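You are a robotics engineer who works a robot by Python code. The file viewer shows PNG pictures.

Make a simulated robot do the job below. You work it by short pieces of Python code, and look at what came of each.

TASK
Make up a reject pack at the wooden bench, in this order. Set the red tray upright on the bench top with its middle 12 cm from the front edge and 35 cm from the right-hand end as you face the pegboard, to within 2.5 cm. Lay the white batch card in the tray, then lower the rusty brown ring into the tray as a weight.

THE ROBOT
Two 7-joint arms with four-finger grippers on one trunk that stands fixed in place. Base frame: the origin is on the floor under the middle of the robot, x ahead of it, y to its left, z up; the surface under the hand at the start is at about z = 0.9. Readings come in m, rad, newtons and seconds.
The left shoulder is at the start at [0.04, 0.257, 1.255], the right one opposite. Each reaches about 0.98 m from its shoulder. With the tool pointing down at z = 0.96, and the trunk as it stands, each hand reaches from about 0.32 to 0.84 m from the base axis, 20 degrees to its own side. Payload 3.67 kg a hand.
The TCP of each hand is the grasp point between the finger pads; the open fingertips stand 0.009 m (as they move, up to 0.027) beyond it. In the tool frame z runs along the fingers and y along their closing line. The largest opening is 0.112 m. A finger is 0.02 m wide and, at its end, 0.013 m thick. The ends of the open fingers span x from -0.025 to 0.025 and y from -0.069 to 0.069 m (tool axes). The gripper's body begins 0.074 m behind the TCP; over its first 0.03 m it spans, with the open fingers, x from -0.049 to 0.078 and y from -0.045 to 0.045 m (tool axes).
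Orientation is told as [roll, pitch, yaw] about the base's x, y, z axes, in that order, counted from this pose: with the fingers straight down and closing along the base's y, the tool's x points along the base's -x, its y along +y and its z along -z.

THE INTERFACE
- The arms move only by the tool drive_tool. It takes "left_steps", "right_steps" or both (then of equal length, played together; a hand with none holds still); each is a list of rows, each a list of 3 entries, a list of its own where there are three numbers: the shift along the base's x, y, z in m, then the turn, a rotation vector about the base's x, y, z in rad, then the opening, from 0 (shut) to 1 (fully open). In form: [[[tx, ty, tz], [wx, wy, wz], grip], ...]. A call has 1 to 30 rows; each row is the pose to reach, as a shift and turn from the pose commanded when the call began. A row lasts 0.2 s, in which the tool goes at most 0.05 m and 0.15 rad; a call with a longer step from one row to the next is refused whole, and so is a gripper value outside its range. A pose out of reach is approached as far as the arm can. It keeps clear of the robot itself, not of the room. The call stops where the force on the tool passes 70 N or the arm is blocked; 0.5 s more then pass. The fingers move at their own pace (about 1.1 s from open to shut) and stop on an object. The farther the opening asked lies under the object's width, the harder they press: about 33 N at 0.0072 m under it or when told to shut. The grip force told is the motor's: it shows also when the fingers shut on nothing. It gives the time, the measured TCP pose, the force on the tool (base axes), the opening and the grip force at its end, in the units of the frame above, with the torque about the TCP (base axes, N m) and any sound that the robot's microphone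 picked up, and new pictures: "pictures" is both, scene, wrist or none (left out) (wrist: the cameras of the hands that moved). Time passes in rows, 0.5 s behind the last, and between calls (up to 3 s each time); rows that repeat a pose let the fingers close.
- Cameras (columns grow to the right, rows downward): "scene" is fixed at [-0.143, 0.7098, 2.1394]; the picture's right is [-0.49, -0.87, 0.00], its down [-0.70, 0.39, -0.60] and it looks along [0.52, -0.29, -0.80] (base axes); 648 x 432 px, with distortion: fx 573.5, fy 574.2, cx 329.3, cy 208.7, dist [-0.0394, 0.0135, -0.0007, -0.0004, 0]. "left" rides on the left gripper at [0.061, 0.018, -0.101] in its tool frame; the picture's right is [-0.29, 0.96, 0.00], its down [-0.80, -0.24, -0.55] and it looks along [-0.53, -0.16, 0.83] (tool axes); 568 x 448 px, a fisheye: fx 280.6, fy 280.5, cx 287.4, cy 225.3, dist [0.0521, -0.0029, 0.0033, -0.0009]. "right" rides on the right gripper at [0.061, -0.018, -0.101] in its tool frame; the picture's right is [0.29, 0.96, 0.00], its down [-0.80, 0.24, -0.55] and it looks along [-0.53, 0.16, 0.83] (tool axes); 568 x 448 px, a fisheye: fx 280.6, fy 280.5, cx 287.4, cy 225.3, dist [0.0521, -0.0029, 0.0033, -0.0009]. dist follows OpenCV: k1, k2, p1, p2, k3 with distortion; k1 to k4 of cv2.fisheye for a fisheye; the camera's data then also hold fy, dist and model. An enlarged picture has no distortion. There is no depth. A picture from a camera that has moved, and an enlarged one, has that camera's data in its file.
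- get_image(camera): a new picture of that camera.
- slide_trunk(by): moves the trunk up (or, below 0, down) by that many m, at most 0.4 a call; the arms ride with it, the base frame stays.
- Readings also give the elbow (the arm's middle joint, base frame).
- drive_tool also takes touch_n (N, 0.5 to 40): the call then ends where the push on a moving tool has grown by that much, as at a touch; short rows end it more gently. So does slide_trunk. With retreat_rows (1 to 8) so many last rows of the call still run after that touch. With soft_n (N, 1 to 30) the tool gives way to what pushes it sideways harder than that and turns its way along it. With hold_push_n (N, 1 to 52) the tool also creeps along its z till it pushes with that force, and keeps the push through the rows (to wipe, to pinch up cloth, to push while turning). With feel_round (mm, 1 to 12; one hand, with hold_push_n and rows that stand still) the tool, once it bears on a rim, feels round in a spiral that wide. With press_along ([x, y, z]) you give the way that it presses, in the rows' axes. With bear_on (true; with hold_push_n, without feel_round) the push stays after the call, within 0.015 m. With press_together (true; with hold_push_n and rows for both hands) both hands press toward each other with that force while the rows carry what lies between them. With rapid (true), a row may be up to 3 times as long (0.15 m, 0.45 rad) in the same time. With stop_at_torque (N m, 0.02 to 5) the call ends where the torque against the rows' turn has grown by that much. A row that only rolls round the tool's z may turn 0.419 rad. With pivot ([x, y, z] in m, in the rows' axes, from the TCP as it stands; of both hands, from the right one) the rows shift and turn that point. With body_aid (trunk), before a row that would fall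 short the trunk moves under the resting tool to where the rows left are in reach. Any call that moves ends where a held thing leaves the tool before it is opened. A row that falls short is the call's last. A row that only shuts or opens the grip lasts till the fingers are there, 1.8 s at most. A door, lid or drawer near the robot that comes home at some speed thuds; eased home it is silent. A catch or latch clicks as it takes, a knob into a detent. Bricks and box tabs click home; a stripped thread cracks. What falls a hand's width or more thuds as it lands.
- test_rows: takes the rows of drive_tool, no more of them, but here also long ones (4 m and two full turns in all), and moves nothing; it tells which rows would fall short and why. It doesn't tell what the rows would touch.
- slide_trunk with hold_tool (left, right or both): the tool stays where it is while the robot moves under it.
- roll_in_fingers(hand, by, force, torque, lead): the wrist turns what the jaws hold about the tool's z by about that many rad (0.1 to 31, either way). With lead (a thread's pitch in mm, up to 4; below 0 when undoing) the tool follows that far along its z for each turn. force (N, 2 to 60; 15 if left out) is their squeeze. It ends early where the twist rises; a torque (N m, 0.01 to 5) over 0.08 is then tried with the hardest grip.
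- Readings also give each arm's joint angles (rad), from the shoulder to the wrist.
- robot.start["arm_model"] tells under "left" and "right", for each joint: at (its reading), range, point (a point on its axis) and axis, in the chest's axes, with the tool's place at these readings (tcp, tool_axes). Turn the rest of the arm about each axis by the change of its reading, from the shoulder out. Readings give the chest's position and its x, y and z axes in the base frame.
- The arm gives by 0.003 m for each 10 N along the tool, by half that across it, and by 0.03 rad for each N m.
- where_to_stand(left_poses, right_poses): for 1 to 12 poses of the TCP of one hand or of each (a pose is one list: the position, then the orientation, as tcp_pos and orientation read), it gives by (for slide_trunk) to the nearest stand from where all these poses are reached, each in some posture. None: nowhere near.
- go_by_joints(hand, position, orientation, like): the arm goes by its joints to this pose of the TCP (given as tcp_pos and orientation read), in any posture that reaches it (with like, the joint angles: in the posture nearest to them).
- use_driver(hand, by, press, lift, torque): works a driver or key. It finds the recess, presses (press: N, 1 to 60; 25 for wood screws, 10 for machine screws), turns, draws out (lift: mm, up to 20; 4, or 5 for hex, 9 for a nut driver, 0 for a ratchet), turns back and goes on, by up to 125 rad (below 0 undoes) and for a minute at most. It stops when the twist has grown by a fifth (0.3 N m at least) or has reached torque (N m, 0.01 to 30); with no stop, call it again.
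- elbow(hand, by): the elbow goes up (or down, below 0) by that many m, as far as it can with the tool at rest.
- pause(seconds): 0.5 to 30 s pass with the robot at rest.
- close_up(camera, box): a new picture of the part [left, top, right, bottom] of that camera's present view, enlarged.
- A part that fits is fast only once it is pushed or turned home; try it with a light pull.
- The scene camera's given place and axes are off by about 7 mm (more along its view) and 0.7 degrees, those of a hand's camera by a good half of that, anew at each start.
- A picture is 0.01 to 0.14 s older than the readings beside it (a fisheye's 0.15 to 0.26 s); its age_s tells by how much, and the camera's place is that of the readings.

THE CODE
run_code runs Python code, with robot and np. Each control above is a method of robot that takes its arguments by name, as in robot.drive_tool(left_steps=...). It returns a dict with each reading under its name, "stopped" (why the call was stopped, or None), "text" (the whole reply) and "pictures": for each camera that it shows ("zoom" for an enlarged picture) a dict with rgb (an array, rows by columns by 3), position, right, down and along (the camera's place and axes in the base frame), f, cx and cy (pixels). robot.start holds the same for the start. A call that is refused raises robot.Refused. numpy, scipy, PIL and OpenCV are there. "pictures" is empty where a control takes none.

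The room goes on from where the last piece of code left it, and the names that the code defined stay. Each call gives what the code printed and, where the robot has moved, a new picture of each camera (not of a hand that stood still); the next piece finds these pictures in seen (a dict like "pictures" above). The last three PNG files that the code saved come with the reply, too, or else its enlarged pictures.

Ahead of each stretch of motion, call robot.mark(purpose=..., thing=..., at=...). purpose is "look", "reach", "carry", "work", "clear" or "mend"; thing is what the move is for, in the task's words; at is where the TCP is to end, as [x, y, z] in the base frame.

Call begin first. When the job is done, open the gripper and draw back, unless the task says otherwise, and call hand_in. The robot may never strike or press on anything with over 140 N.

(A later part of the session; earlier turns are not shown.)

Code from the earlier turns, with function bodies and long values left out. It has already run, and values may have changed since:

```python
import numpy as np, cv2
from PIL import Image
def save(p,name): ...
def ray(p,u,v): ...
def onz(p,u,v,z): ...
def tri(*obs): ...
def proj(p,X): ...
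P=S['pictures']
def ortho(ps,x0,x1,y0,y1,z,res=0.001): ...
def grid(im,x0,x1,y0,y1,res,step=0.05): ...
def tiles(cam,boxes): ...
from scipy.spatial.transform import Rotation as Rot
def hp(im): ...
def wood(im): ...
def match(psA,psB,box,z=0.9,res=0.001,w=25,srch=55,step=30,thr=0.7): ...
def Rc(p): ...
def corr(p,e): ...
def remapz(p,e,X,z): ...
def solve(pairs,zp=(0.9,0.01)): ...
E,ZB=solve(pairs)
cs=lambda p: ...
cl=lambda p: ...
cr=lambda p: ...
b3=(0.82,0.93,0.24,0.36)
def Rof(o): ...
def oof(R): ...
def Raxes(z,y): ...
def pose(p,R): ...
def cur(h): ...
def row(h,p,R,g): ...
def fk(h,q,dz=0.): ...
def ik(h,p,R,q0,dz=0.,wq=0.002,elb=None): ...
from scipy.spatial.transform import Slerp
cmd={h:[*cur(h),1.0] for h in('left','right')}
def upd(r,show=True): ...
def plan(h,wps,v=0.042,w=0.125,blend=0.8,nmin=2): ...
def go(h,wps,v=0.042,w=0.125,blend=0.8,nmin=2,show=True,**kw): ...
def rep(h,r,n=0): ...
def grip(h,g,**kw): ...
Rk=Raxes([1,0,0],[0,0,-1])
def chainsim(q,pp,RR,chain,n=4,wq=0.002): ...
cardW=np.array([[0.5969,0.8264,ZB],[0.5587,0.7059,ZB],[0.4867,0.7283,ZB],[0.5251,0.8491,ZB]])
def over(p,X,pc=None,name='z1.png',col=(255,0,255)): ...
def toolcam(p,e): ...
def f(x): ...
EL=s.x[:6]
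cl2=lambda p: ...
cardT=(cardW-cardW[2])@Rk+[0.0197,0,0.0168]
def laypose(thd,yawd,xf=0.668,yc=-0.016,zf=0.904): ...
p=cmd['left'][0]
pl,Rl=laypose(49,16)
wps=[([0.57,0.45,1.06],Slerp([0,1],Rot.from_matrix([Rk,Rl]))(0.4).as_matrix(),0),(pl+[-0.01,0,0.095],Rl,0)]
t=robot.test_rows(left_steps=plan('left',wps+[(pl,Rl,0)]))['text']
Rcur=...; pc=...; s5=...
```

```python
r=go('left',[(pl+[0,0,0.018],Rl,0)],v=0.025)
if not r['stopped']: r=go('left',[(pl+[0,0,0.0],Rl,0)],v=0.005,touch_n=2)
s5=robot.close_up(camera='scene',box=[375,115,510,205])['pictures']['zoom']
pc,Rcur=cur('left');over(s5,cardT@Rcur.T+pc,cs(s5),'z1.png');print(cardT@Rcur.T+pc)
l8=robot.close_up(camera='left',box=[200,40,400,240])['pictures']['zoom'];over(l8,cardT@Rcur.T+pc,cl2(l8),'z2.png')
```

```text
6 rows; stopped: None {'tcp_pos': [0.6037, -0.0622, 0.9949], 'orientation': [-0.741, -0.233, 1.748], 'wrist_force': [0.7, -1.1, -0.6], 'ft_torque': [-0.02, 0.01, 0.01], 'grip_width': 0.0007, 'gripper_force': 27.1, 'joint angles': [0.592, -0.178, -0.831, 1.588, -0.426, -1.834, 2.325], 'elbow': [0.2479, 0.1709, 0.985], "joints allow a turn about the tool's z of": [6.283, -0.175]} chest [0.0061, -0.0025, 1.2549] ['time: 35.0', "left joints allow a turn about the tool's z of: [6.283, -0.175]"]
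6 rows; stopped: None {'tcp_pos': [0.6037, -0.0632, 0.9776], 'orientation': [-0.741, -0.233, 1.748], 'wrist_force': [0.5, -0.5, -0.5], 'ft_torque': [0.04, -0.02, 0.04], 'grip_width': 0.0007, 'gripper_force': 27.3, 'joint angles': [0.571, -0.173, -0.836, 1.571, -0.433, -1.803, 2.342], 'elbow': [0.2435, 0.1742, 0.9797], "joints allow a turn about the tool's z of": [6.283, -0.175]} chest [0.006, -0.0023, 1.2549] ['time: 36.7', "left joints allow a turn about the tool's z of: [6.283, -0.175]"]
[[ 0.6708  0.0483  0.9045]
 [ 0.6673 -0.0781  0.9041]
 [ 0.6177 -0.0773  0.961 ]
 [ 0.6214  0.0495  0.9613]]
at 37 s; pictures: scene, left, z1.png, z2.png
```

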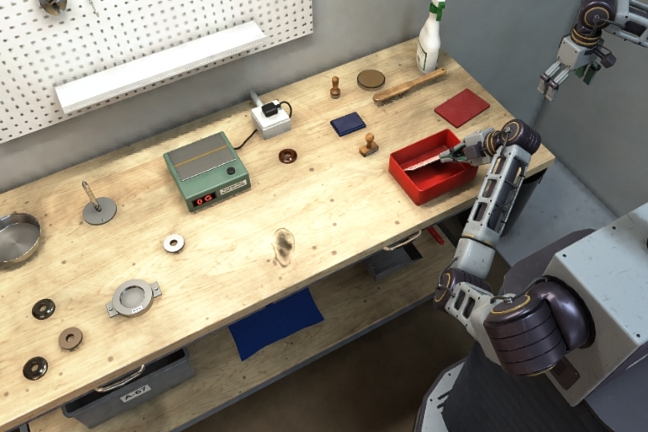

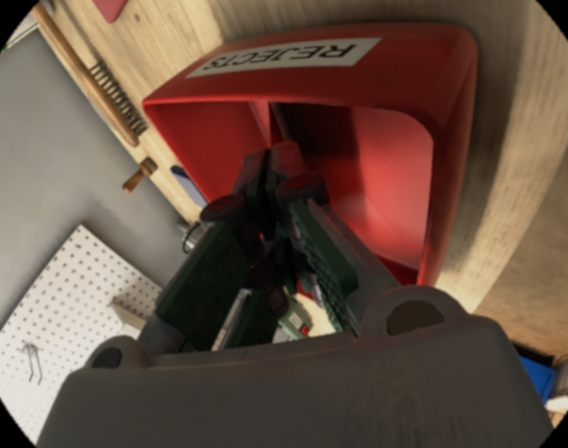

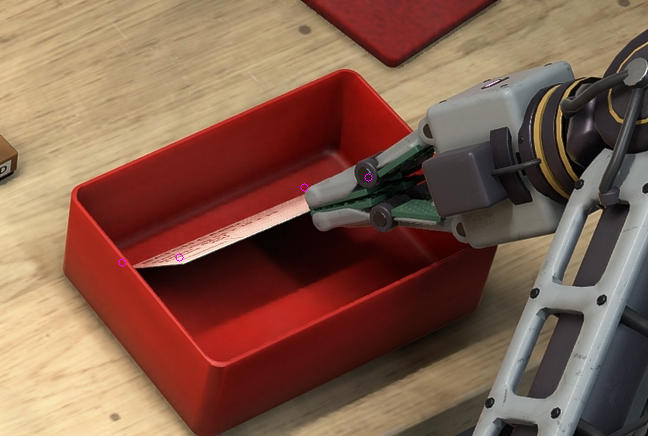

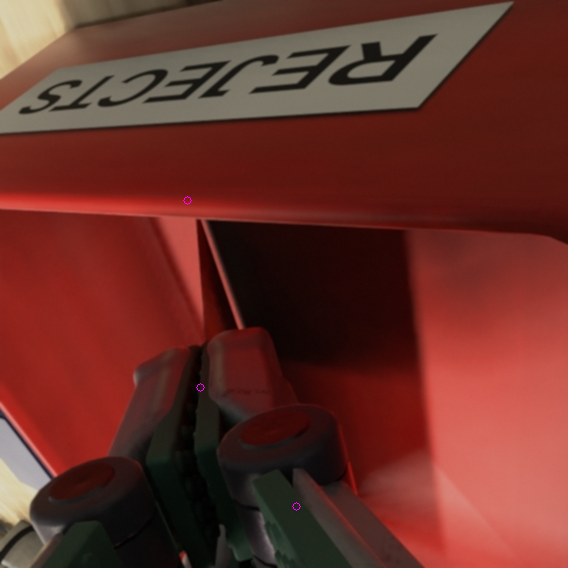

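```python
pb=pl-Rl[:,2]*0.035
robot.mark(purpose='clear',thing='white batch card',at=pb.tolist())
grip('left',0.22)
r=go('left',[(pb,Rl,0.22)],v=0.012)
s5=robot.close_up(camera='scene',box=[375,115,510,205])['pictures']['zoom'];save(s5,'z1.png')
```

```text
1 rows; stopped: None {'tcp_pos': [0.6038, -0.0632, 0.9775], 'orientation': [-0.741, -0.235, 1.748], 'wrist_force': [-0.7, -0.5, -0.1], 'mean force': [0.03, 0.21, -0.05], 'ft_torque': [-0.03, -0.02, -0.03], 'grip_width': 0.025, 'gripper_force': 0.1, 'joint angles': [0.571, -0.173, -0.836, 1.569, -0.433, -1.803, 2.342], 'elbow': [0.2435, 0.1742, 0.9797], "joints allow a turn about the tool's z of": [6.283, -0.175]} chest [0.006, -0.0024, 1.2549] ['time: 37.3', "left joints allow a turn about the tool's z of: [6.283, -0.175]"]
6 rows; stopped: None {'tcp_pos': [0.5815, -0.0729, 1.0023], 'orientation': [-0.741, -0.235, 1.748], 'wrist_force': [0.9, 0.3, -0.3], 'ft_torque': [-0.01, 0.02, 0.01], 'grip_width': 0.025, 'gripper_force': 0.1, 'joint angles': [0.571, -0.201, -0.853, 1.625, -0.457, -1.88, 2.323], 'elbow': [0.2414, 0.1633, 0.9809], "joints allow a turn about the tool's z of": [6.283, 0.0]} chest [0.006, -0.0025, 1.2549] ['time: 38.9', "left joints allow a turn about the tool's z of: [6.283, 0.0]"]
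at 39 s; pictures: scene, left, z1.png
```

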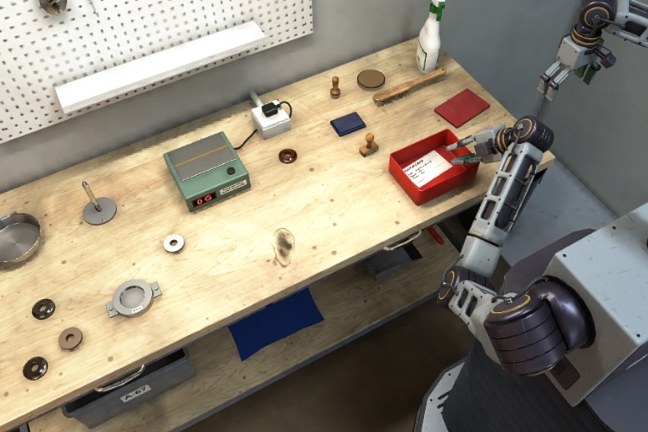

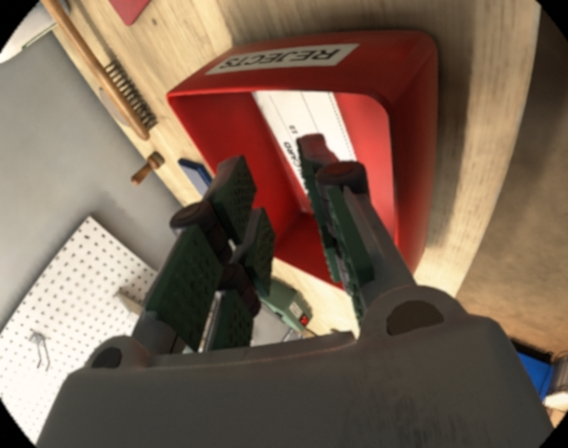

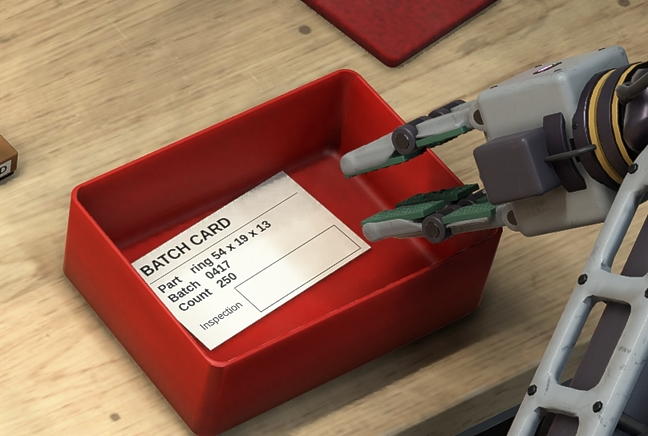

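```python
cardIn=np.array([onz(cs(s5),*q,0.902) for q in [(285,171),(371,247),(211,350)]]);print(cardIn,(cardIn[0]+cardIn[2])/2)
ring=np.array([0.872,0.2997])
def ringpose(t,xy=ring,zc=0.8995,ext=0.0245):
    R=Rof([0,-np.radians(t),0]);return np.array([xy[0]-0.005,xy[1],zc])-R@[0.025,0,ext],R
p=cmd['left'][0]
for t in (24,25,26,27,28,30,32):
    pr,Rr_=ringpose(t)
    wps=[(p+[0.03,0.03,0.07],Slerp([0,1],Rot.from_matrix([Rl,Rr_]))(0.08).as_matrix(),0.25),(pr+[-0.05,-0.02,0.11],Rr_,0.62),(pr+[-0.015,0,0.035],Rr_,0.62),(pr,Rr_,0.62)]
    print(t,pr,robot.test_rows(left_steps=plan('left',wps))['text'])
```

```text
[[ 0.6842 -0.0772  0.902 ]
 [ 0.6104 -0.0865  0.902 ]
 [ 0.5929  0.0386  0.902 ]] [ 0.6386 -0.0193  0.902 ]
24 [0.8799 0.2997 0.9321] left hand would fall short: row 20 (row 20: the arm is stretched; short by 0.009 m and 0.0 rad; the last pose is in reach with the trunk moved by -0.05 m; with body_aid the robot looks for a place from which the rows are in reach)
25 [0.8793 0.2997 0.9323] every row is in reach
26 [0.8787 0.2997 0.9325] every row is in reach
27 [0.8782 0.2997 0.9327] every row is in reach
28 [0.8776 0.2997 0.9329] every row is in reach
30 [0.8764 0.2997 0.9332] every row is in reach
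32 [0.8752 0.2997 0.9335] every row is in reach
at 39 s; pictures: scene
```

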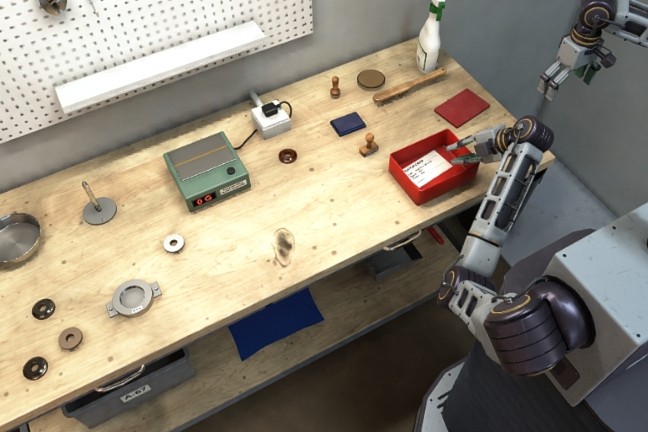

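```python
pr,Rr_=ringpose(28)
robot.mark(purpose='reach',thing='rusty brown ring',at=pr.tolist())
wps=[(p+[0.03,0.03,0.07],Slerp([0,1],Rot.from_matrix([Rl,Rr_]))(0.08).as_matrix(),0.25),(pr+[-0.05,-0.02,0.11],Rr_,0.6),(pr+[-0.008,0,0.03],Rr_,0.6)]
r=go('left',wps)
l9=robot.close_up(camera='left',box=[150,90,400,290])['pictures']['zoom'];over(l9,[[*ring,0.912]],cl2(l9),'z1.png')
s6=robot.close_up(camera='scene',box=[250,115,346,179])['pictures']['zoom'];save(s6,'z2.png')
Image.fromarray(grid(ortho([cl2(l9)],*b3,0.9125,0.0002),*b3,0.0002,0.01)).save('z3.png')
```

```text
19 rows; stopped: None {'tcp_pos': [0.8702, 0.2987, 0.962], 'orientation': [0.0, -0.486, -0.002], 'wrist_force': [-0.6, -0.1, -0.6], 'ft_torque': [0.02, -0.03, 0.01], 'grip_width': 0.0657, 'gripper_force': 0.1, 'joint angles': [1.127, 0.267, -0.56, 0.7, 0.555, -1.222, 0.138], 'elbow': [0.3637, 0.3329, 1.1339], "joints allow a turn about the tool's z of": [3.142, -3.142]} chest [0.0067, -0.0007, 1.2543] ['time: 43.8', "left joints allow a turn about the tool's z of: [3.142, -3.142]"]
at 44 s; pictures: scene, left, z1.png, z2.png, z3.png
```

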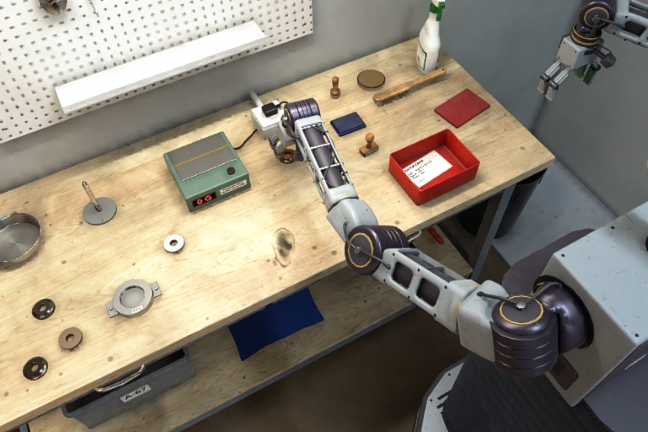

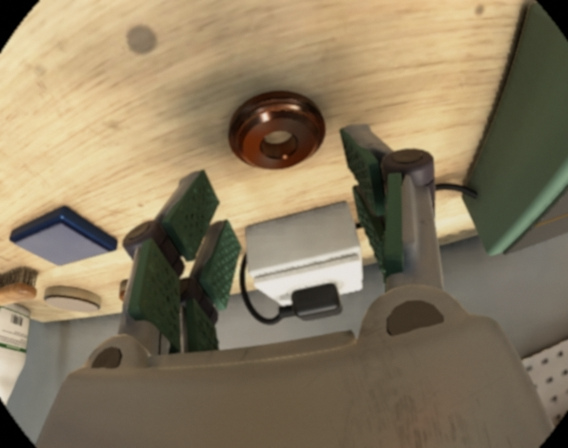

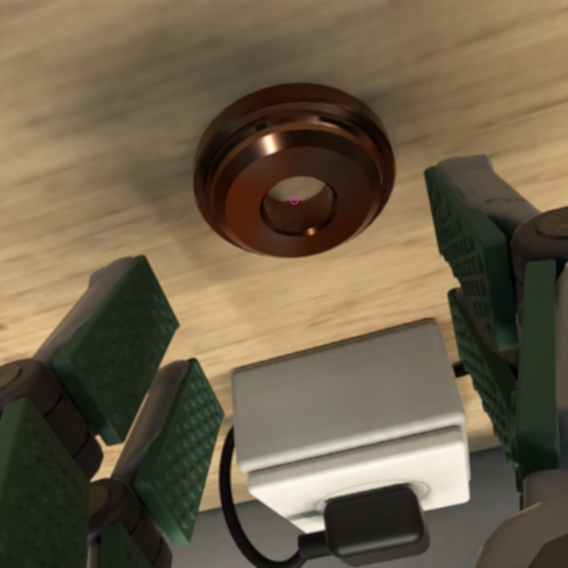

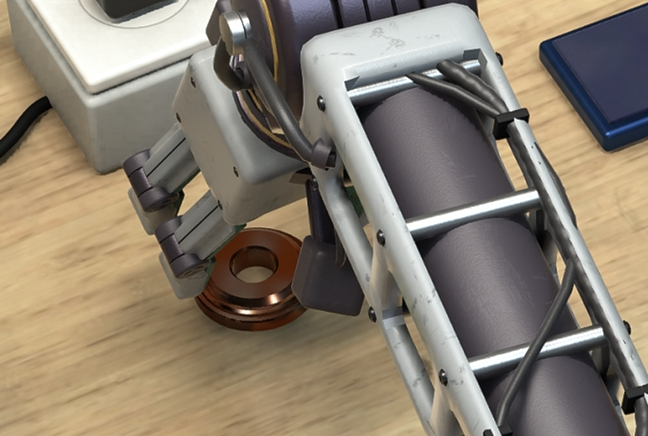

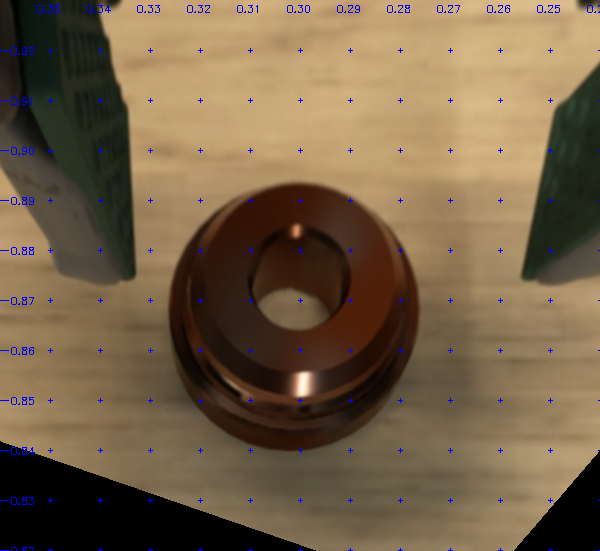

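```python
tc=toolcam(l9,EL)
def onx(p,u,v,x):
    o,d=ray(p,u,v);return o+d*(x-o[0])/d[0]
tips=np.array([onx(tc,426,173,.025),onx(tc,145,256,.025),onx(tc,179,325,.005),onx(tc,197,359,-.005),onx(tc,224,415,-.025)]);print(tips)
pc,Rcur=cur('left')
print('cam reading',l9['position'],'from tcp',pc+Rcur@[0.061,0.018,-0.101])
wc=dict(tc);wc['position']=cmd['left'][0]+Rcur@tc['position']
for k in('right','down','along'): wc[k]=Rcur@tc[k]
print('ring in cmd frame',np.array([0.8745,0.300,0.9125])+wc['position']-cl2(l9)['position'])
print('tips in cmd frame',tips[:3]@Rcur.T+cmd['left'][0])
```

```text
[[ 0.025   0.0331  0.0216]
 [ 0.025  -0.0324  0.0228]
 [ 0.005  -0.0335  0.025 ]
 [-0.005  -0.0326  0.0236]
 [-0.025  -0.0333  0.0246]]
cam reading [0.7691 0.316  1.0215] from tcp [0.7691 0.3169 1.0228]
ring in cmd frame [0.8739 0.3019 0.9147]
tips in cmd frame [[0.8576 0.3328 0.9321]
 [0.8581 0.2673 0.931 ]
 [0.8768 0.2662 0.9384]]
at 44 s; pictures: none, as the robot has not moved
```

```python
p=cmd['left'][0];d=np.array([0.0097,0.0012,0])
r=go('left',[(p+d+[0,0,-0.02],Rr_,0.555),(p+d+[0,0,-0.032],Rr_,0.555)],v=0.0045,touch_n=2.5)
l10=robot.close_up(camera='left',box=[180,100,380,260])['pictures']['zoom'];save(l10,'z1.png')
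s6=robot.close_up(camera='scene',box=[255,135,321,179])['pictures']['zoom'];save(s6,'z2.png')
Image.fromarray(grid(ortho([cl2(l10)],*b3,0.9125,0.0002),*b3,0.0002,0.01)).save('z3.png')
pc,Rcur=cur('left');print(pc+Rcur@[0.025,0,0.024])
```

```text
10 rows; stopped: stopped in row 10 (left hand): the force on the tool changed by as much as was asked; the commanded pose now lies on the row's line, as far along as the tool got {'tcp_pos': [0.8814, 0.3012, 0.9325], 'orientation': [0.0, -0.483, -0.003], 'wrist_force': [0.6, -0.6, 0.1], 'ft_torque': [-0.01, -0.01, 0.02], 'grip_width': 0.0623, 'gripper_force': 0.5, 'joint angles': [1.173, 0.213, -0.559, 0.52, 0.555, -1.121, 0.08], 'elbow': [0.3713, 0.3138, 1.1456], "joints allow a turn about the tool's z of": [3.142, -2.967]} chest [0.0068, -0.0007, 1.2543] ['time: 46.3', "left joints allow a turn about the tool's z of: [3.142, -2.967]", "stopped in row 10 (left hand): the force on the tool changed by as much as was asked; the commanded pose now lies on the row's line, as far along as the tool got"]
[0.8704 0.3012 0.8996]
at 46 s; pictures: scene, left, z1.png, z2.png, z3.png
```

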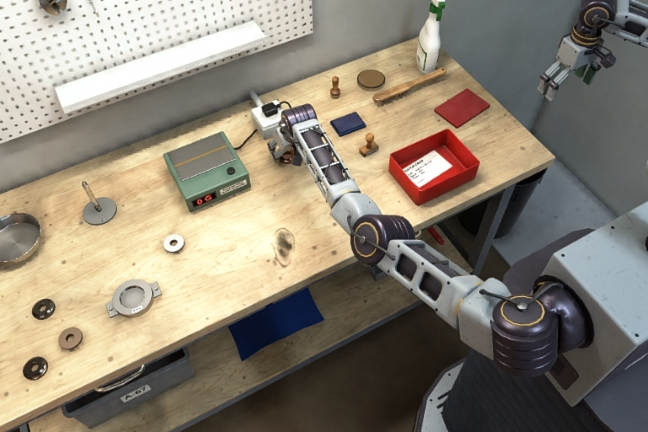

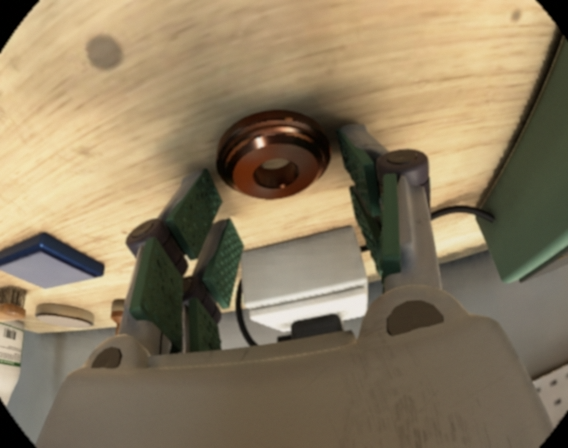

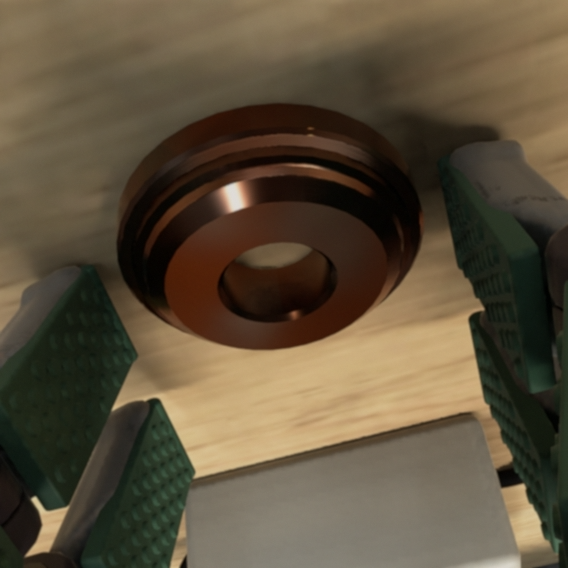

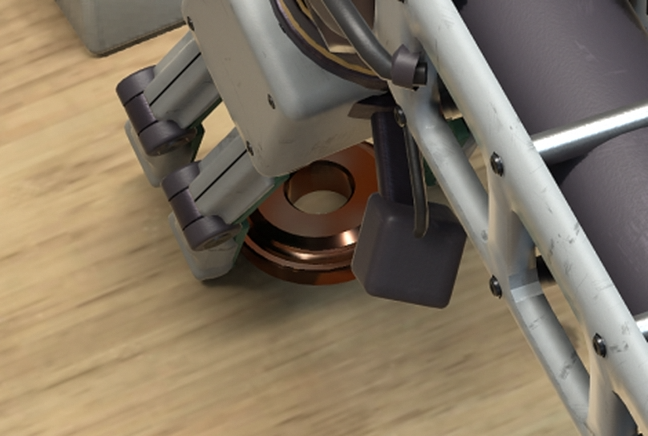

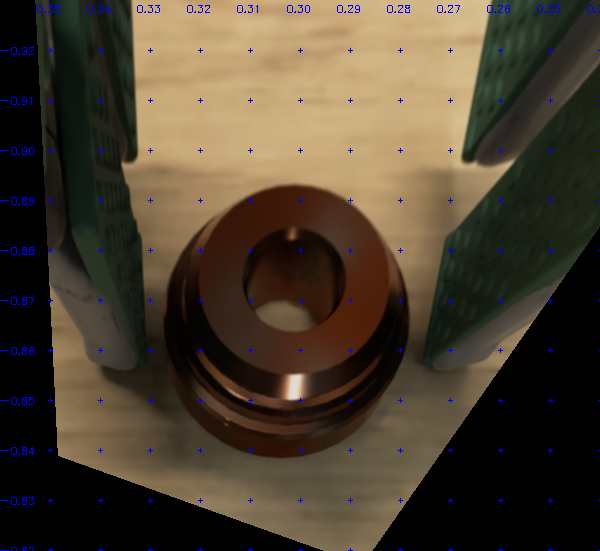

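```python
r=grip('left',0)
l11=robot.close_up(camera='left',box=[180,100,380,260])['pictures']['zoom'];save(l11,'z1.png')
```

```text
1 rows; stopped: None {'tcp_pos': [0.8792, 0.3019, 0.9353], 'orientation': [0.0, -0.486, -0.002], 'wrist_force': [1.3, -0.2, 2.1], 'mean force': [0.07, 0.07, 2.01], 'ft_torque': [-0.07, 0.0, -0.02], 'grip_width': 0.0533, 'gripper_force': 32.5, 'joint angles': [1.164, 0.22, -0.559, 0.541, 0.553, -1.126, 0.087], 'elbow': [0.3671, 0.3134, 1.1434], "joints allow a turn about the tool's z of": [3.142, -2.967]} chest [0.0065, -0.0008, 1.2543] ['time: 47.2', "left joints allow a turn about the tool's z of: [3.142, -2.967]"]
at 47 s; pictures: scene, left, z1.png
```

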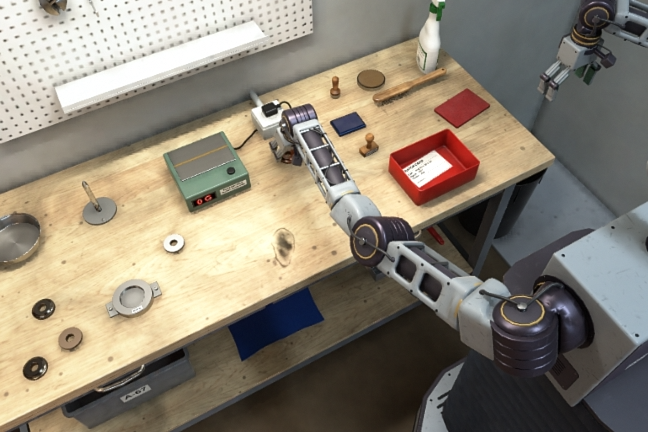

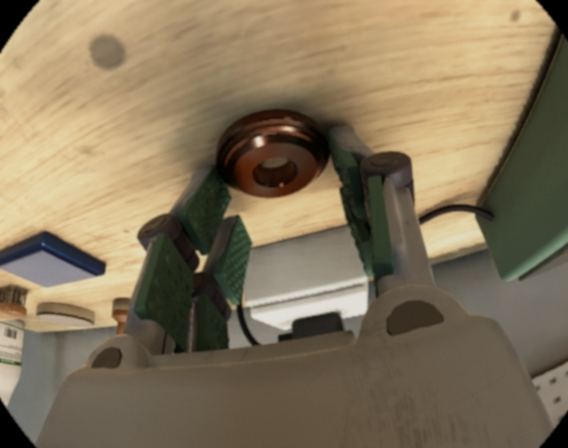

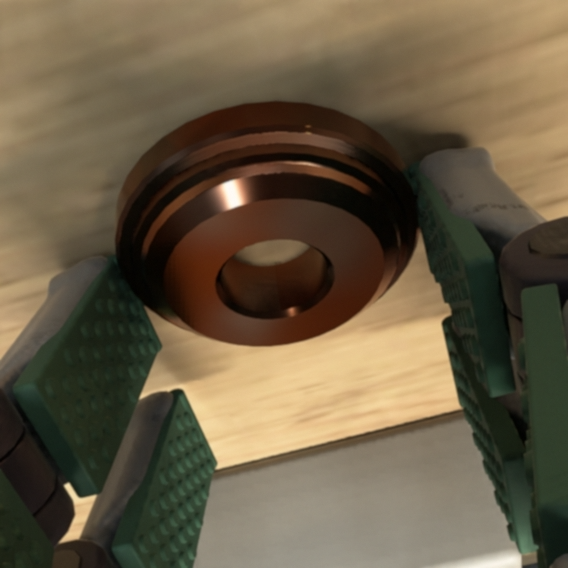

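```python
cmd['left'][1]=Rr_
p=cmd['left'][0]
pp_=np.array([0.634,-0.0175,0.9355])+np.array([p[0]-0.8735,0,0])
robot.mark(purpose='carry',thing='rusty brown ring',at=pp_.tolist())
w1=[(p+[-0.012,0,0.03],Rr_,0)]
w2=[([0.78,0.22,1.06],Rr_,0),(pp_+[0,0,0.125],Rr_,0),(pp_+[0,0,0.085],Rr_,0)]
t=robot.test_rows(left_steps=plan('left',w1+w2+[(pp_,Rr_,0)]))['text'];print(t,pp_)
r=go('left',w1,v=0.012)
l12=robot.close_up(camera='left',box=[180,100,380,260])['pictures']['zoom'];save(l12,'z1.png')
```

```text
every row is in reach [ 0.6419 -0.0175  0.9355]
5 rows; stopped: None {'tcp_pos': [0.8675, 0.3014, 0.9638], 'orientation': [0.002, -0.486, -0.004], 'wrist_force': [0.0, -0.1, -2.0], 'ft_torque': [0.02, -0.04, 0.0], 'grip_width': 0.0533, 'gripper_force': 32.5, 'joint angles': [1.114, 0.279, -0.55, 0.735, 0.55, -1.237, 0.138], 'elbow': [0.3608, 0.3379, 1.1286], "joints allow a turn about the tool's z of": [3.142, -3.142]} chest [0.007, -0.0005, 1.2543] ['time: 48.5', "left joints allow a turn about the tool's z of: [3.142, -3.142]"]
at 49 s; pictures: scene, left, z1.png
```

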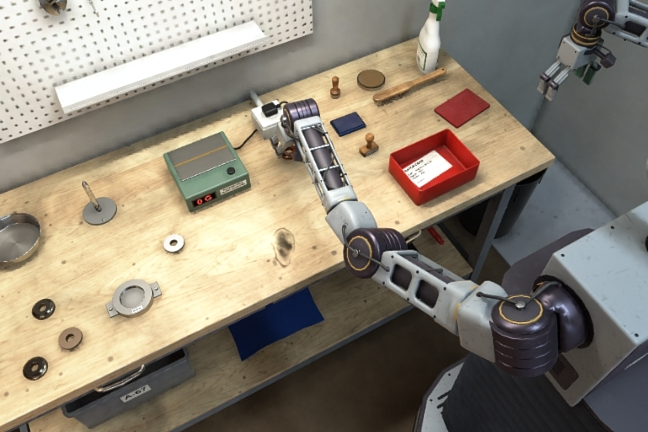

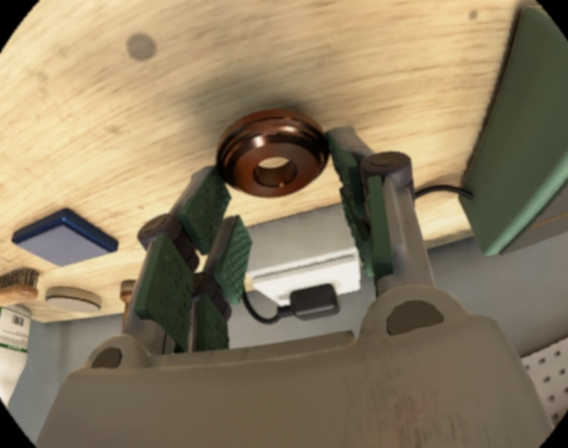

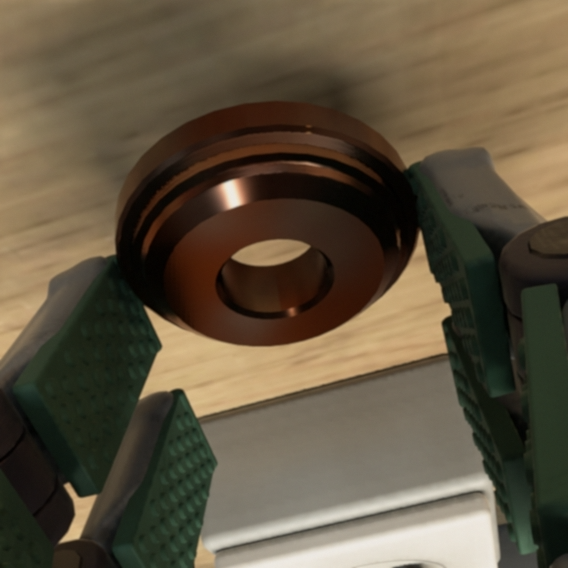

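```python
r=go('left',w2,v=0.034,blend=1.2)
s7=robot.close_up(camera='scene',box=[360,100,525,210])['pictures']['zoom'];save(s7,'z1.png')
l13=robot.get_image(camera='left')['pictures']['left']
b4=(0.5,0.75,-0.15,0.12)
Image.fromarray(np.hstack([grid(ortho([cl2(l13)],*b4,z,0.0005),*b4,0.0005,0.02) for z in (0.968,0.903)])).save('z2.png')
```

```text
17 rows; stopped: None {'tcp_pos': [0.6402, -0.0167, 1.0229], 'orientation': [0.002, -0.486, -0.004], 'wrist_force': [-0.9, -0.3, -1.3], 'ft_torque': [-0.03, 0.0, -0.01], 'grip_width': 0.0533, 'gripper_force': 32.6, 'joint angles': [0.836, 0.098, -0.792, 1.634, 0.319, -1.803, 0.822], 'elbow': [0.3189, 0.2696, 1.0384], "joints allow a turn about the tool's z of": [4.363, -1.745]} chest [0.0054, -0.0027, 1.2544] ['time: 53.1', "left joints allow a turn about the tool's z of: [4.363, -1.745]"]
at 53 s; pictures: scene, left, z1.png, z2.png
```

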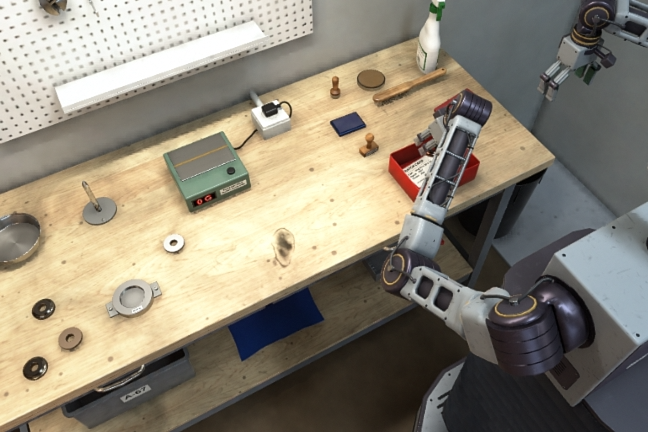

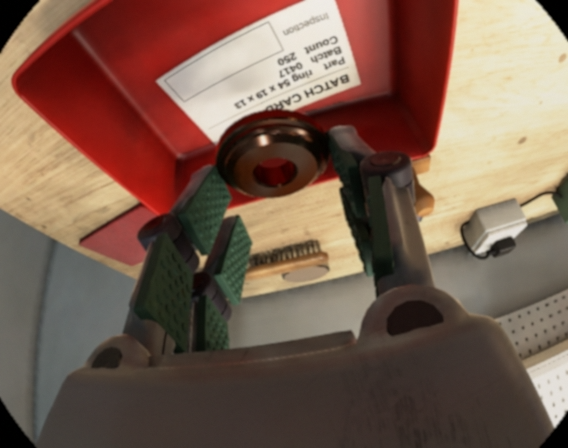

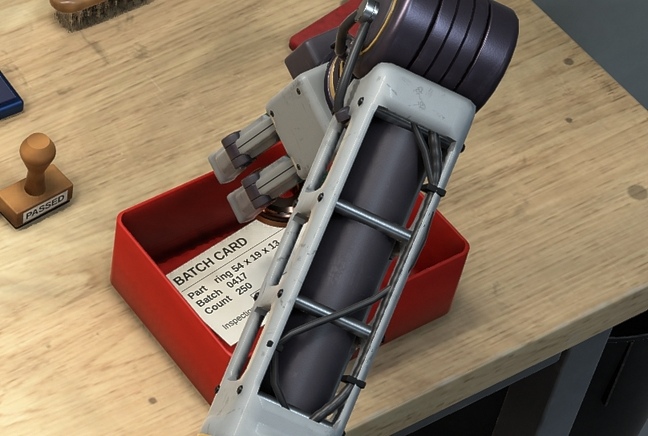

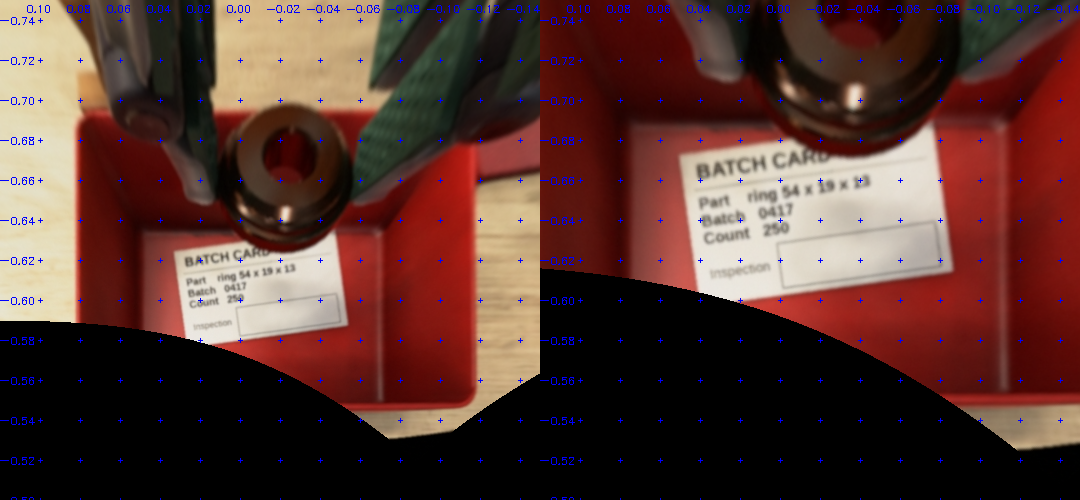

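```python
pp2=pp_+[0.004,0,0]
r=go('left',[(pp2+[0,0,0.013],Rr_,0)],v=0.022)
if not r['stopped']: r=go('left',[(pp2+[0,0,-0.005],Rr_,0)],v=0.004,touch_n=3)
l14=robot.close_up(camera='left',box=[150,70,410,280])['pictures']['zoom'];save(l14,'z1.png')
```

```text
6 rows; stopped: None {'tcp_pos': [0.6449, -0.0168, 0.9504], 'orientation': [0.005, -0.487, -0.003], 'wrist_force': [0.0, 0.5, -2.7], 'ft_torque': [-0.04, 0.01, -0.02], 'grip_width': 0.0533, 'gripper_force': 33.0, 'joint angles': [0.757, 0.127, -0.845, 1.583, 0.283, -1.665, 0.84], 'elbow': [0.298, 0.2785, 1.0189], "joints allow a turn about the tool's z of": [4.363, -1.745]} chest [0.0054, -0.0026, 1.2548] ['time: 54.6', "left joints allow a turn about the tool's z of: [4.363, -1.745]"]
7 rows; stopped: stopped in row 6 (left hand): the force on the tool changed by as much as was asked; the commanded pose now lies on the row's line, as far along as the tool got {'tcp_pos': [0.6427, -0.0164, 0.9404], 'orientation': [0.003, -0.487, -0.003], 'wrist_force': [0.0, -0.1, -0.6], 'ft_torque': [-0.03, -0.05, 0.0], 'grip_width': 0.0533, 'gripper_force': 32.5, 'joint angles': [0.74, 0.131, -0.85, 1.578, 0.272, -1.644, 0.843], 'elbow': [0.2891, 0.2782, 1.0092], "joints allow a turn about the tool's z of": [4.363, -1.745]} chest [0.0053, -0.0026, 1.2547] ['time: 56.3', "left joints allow a turn about the tool's z of: [4.363, -1.745]", "stopped in row 6 (left hand): the force on the tool changed by as much as was asked; the commanded pose now lies on the row's line, as far along as the tool got"]
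at 56 s; pictures: scene, left, z1.png
```

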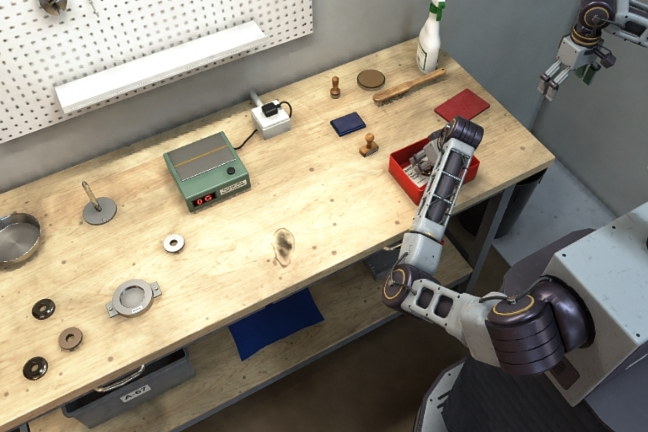

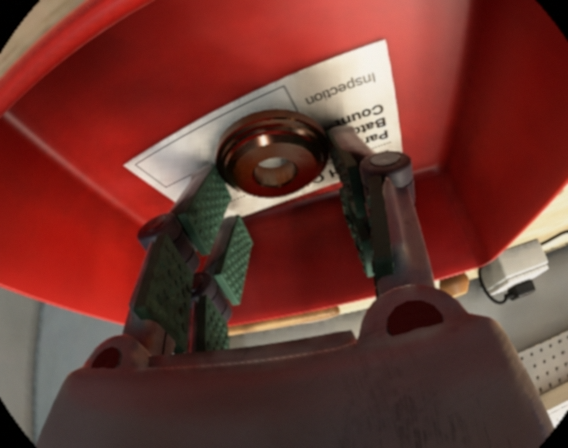

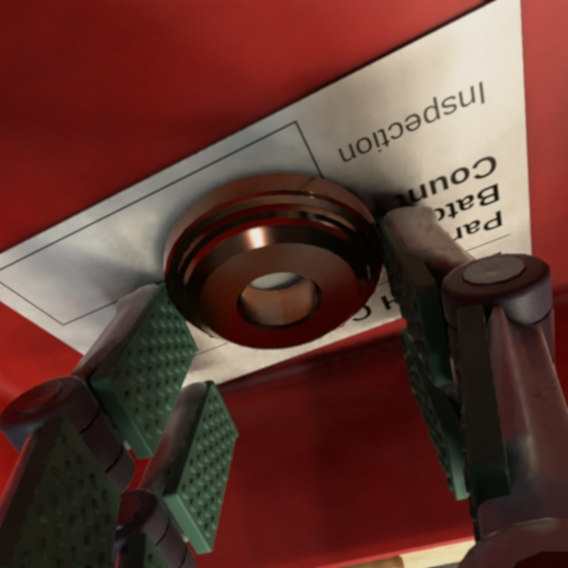

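```python
cmd['left'][1]=Rr_
p=cmd['left'][0];parkL=[0.54,0.26,1.13]
robot.mark(purpose='clear',thing='rusty brown ring',at=parkL)
grip('left',0.64)
w3=[(p+[-0.008,0,0.125],Rr_,0.64),(parkL,Rr_,1.0)]
t=robot.test_rows(left_steps=plan('left',w3))['text'];print(t)
if t.startswith('every'): r=go('left',w3,v=0.038)
s8=robot.close_up(camera='scene',box=[375,115,510,205])['pictures']['zoom'];save(s8,'z1.png')
s9=robot.close_up(camera='scene',box=[370,90,580,230])['pictures']['zoom']
b5=(0.46,0.76,-0.42,0.14)
Image.fromarray(np.vstack([grid(ortho([cs(s9)],*b5,z,0.0006),*b5,0.0006,0.02) for z in (0.967,ZB)])).save('z2.png')
sf=robot.get_image(camera='scene')['pictures']['scene']
Image.fromarray(np.hstack([P['scene']['rgb'],sf['rgb']])).save('z3.png')
```

```text
1 rows; stopped: None {'tcp_pos': [0.6427, -0.0162, 0.9403], 'orientation': [0.005, -0.487, -0.003], 'wrist_force': [-0.2, -0.1, 0.2], 'mean force': [0.0, 0.15, -0.29], 'ft_torque': [-0.02, -0.03, -0.01], 'grip_width': 0.0716, 'gripper_force': 0.2, 'joint angles': [0.742, 0.131, -0.85, 1.576, 0.274, -1.644, 0.841], 'elbow': [0.2891, 0.2782, 1.0092], "joints allow a turn about the tool's z of": [4.363, -1.745]} chest [0.0051, -0.0026, 1.2548] ['time: 56.9', "left joints allow a turn about the tool's z of: [4.363, -1.745]"]
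every row is in reach
14 rows; stopped: None {'tcp_pos': [0.5427, 0.2584, 1.1288], 'orientation': [0.002, -0.493, -0.002], 'wrist_force': [0.1, -0.3, 0.5], 'ft_torque': [-0.01, 0.0, -0.01], 'grip_width': 0.1103, 'gripper_force': 0.1, 'joint angles': [0.819, 0.951, -0.543, 2.21, 1.009, -1.801, 0.841], 'elbow': [0.2166, 0.5332, 1.1282], "joints allow a turn about the tool's z of": [3.84, -2.269]} chest [0.0047, -0.0001, 1.2541] ['time: 60.8', "left joints allow a turn about the tool's z of: [3.84, -2.269]"]
at 61 s; pictures: scene, left, z1.png, z2.png, z3.png
```

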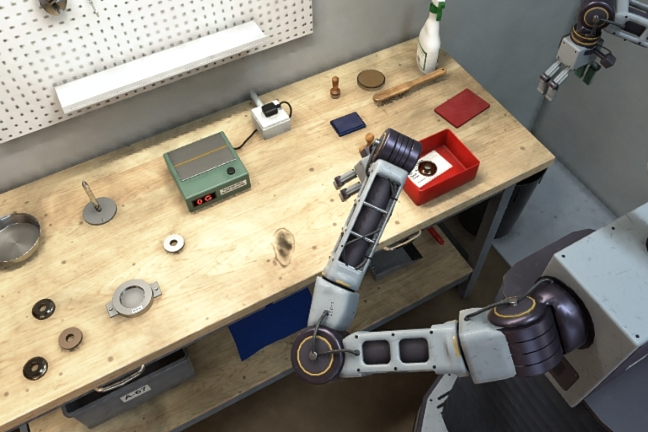

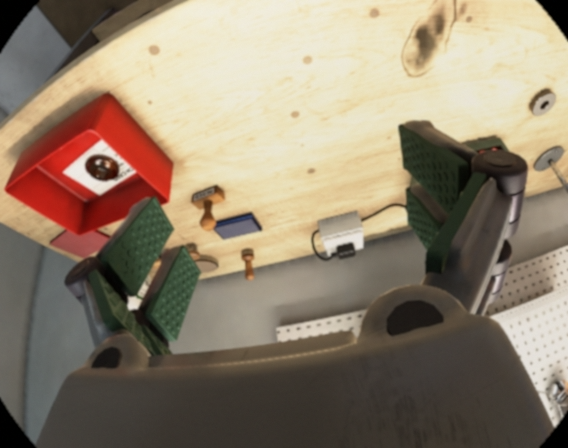

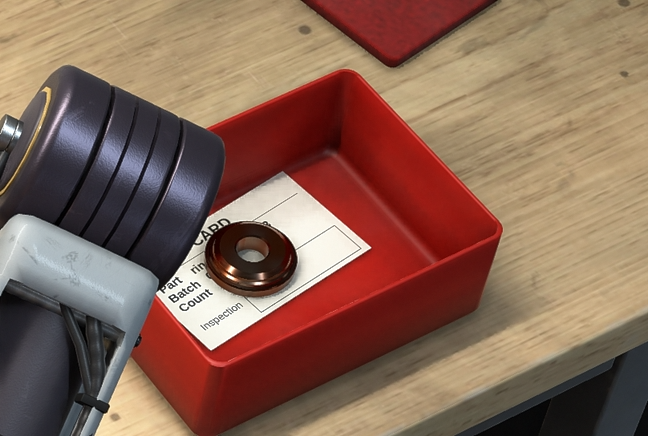

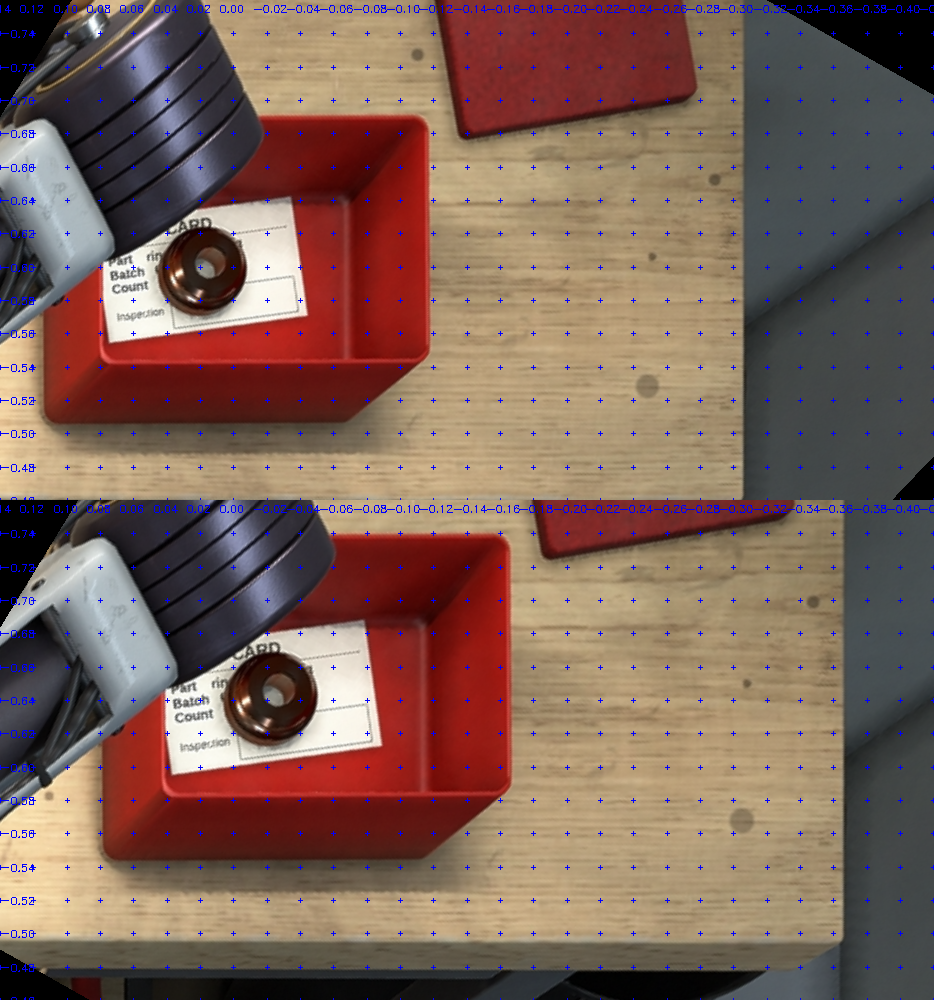

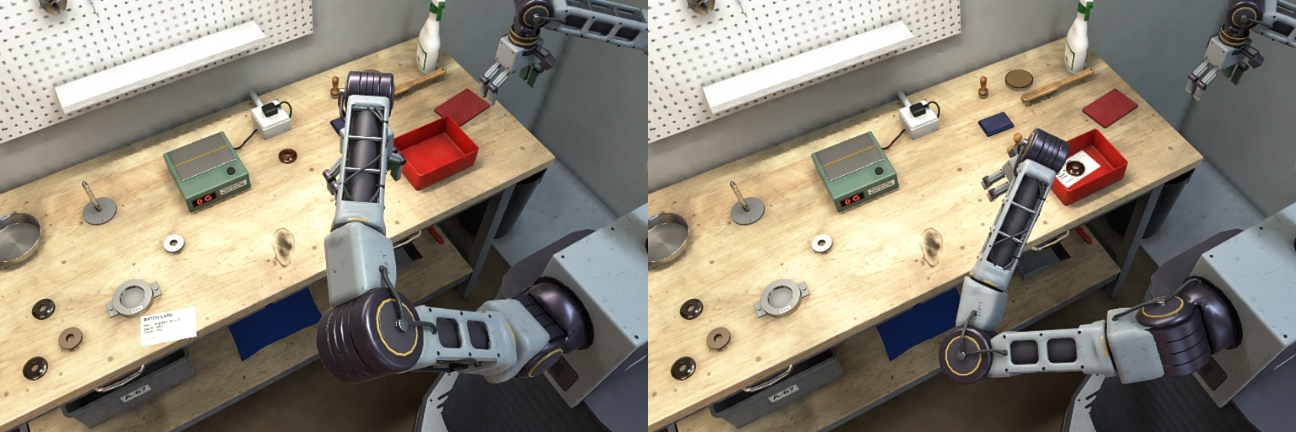

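Request:
hand_in()

```text
Handed in.
```

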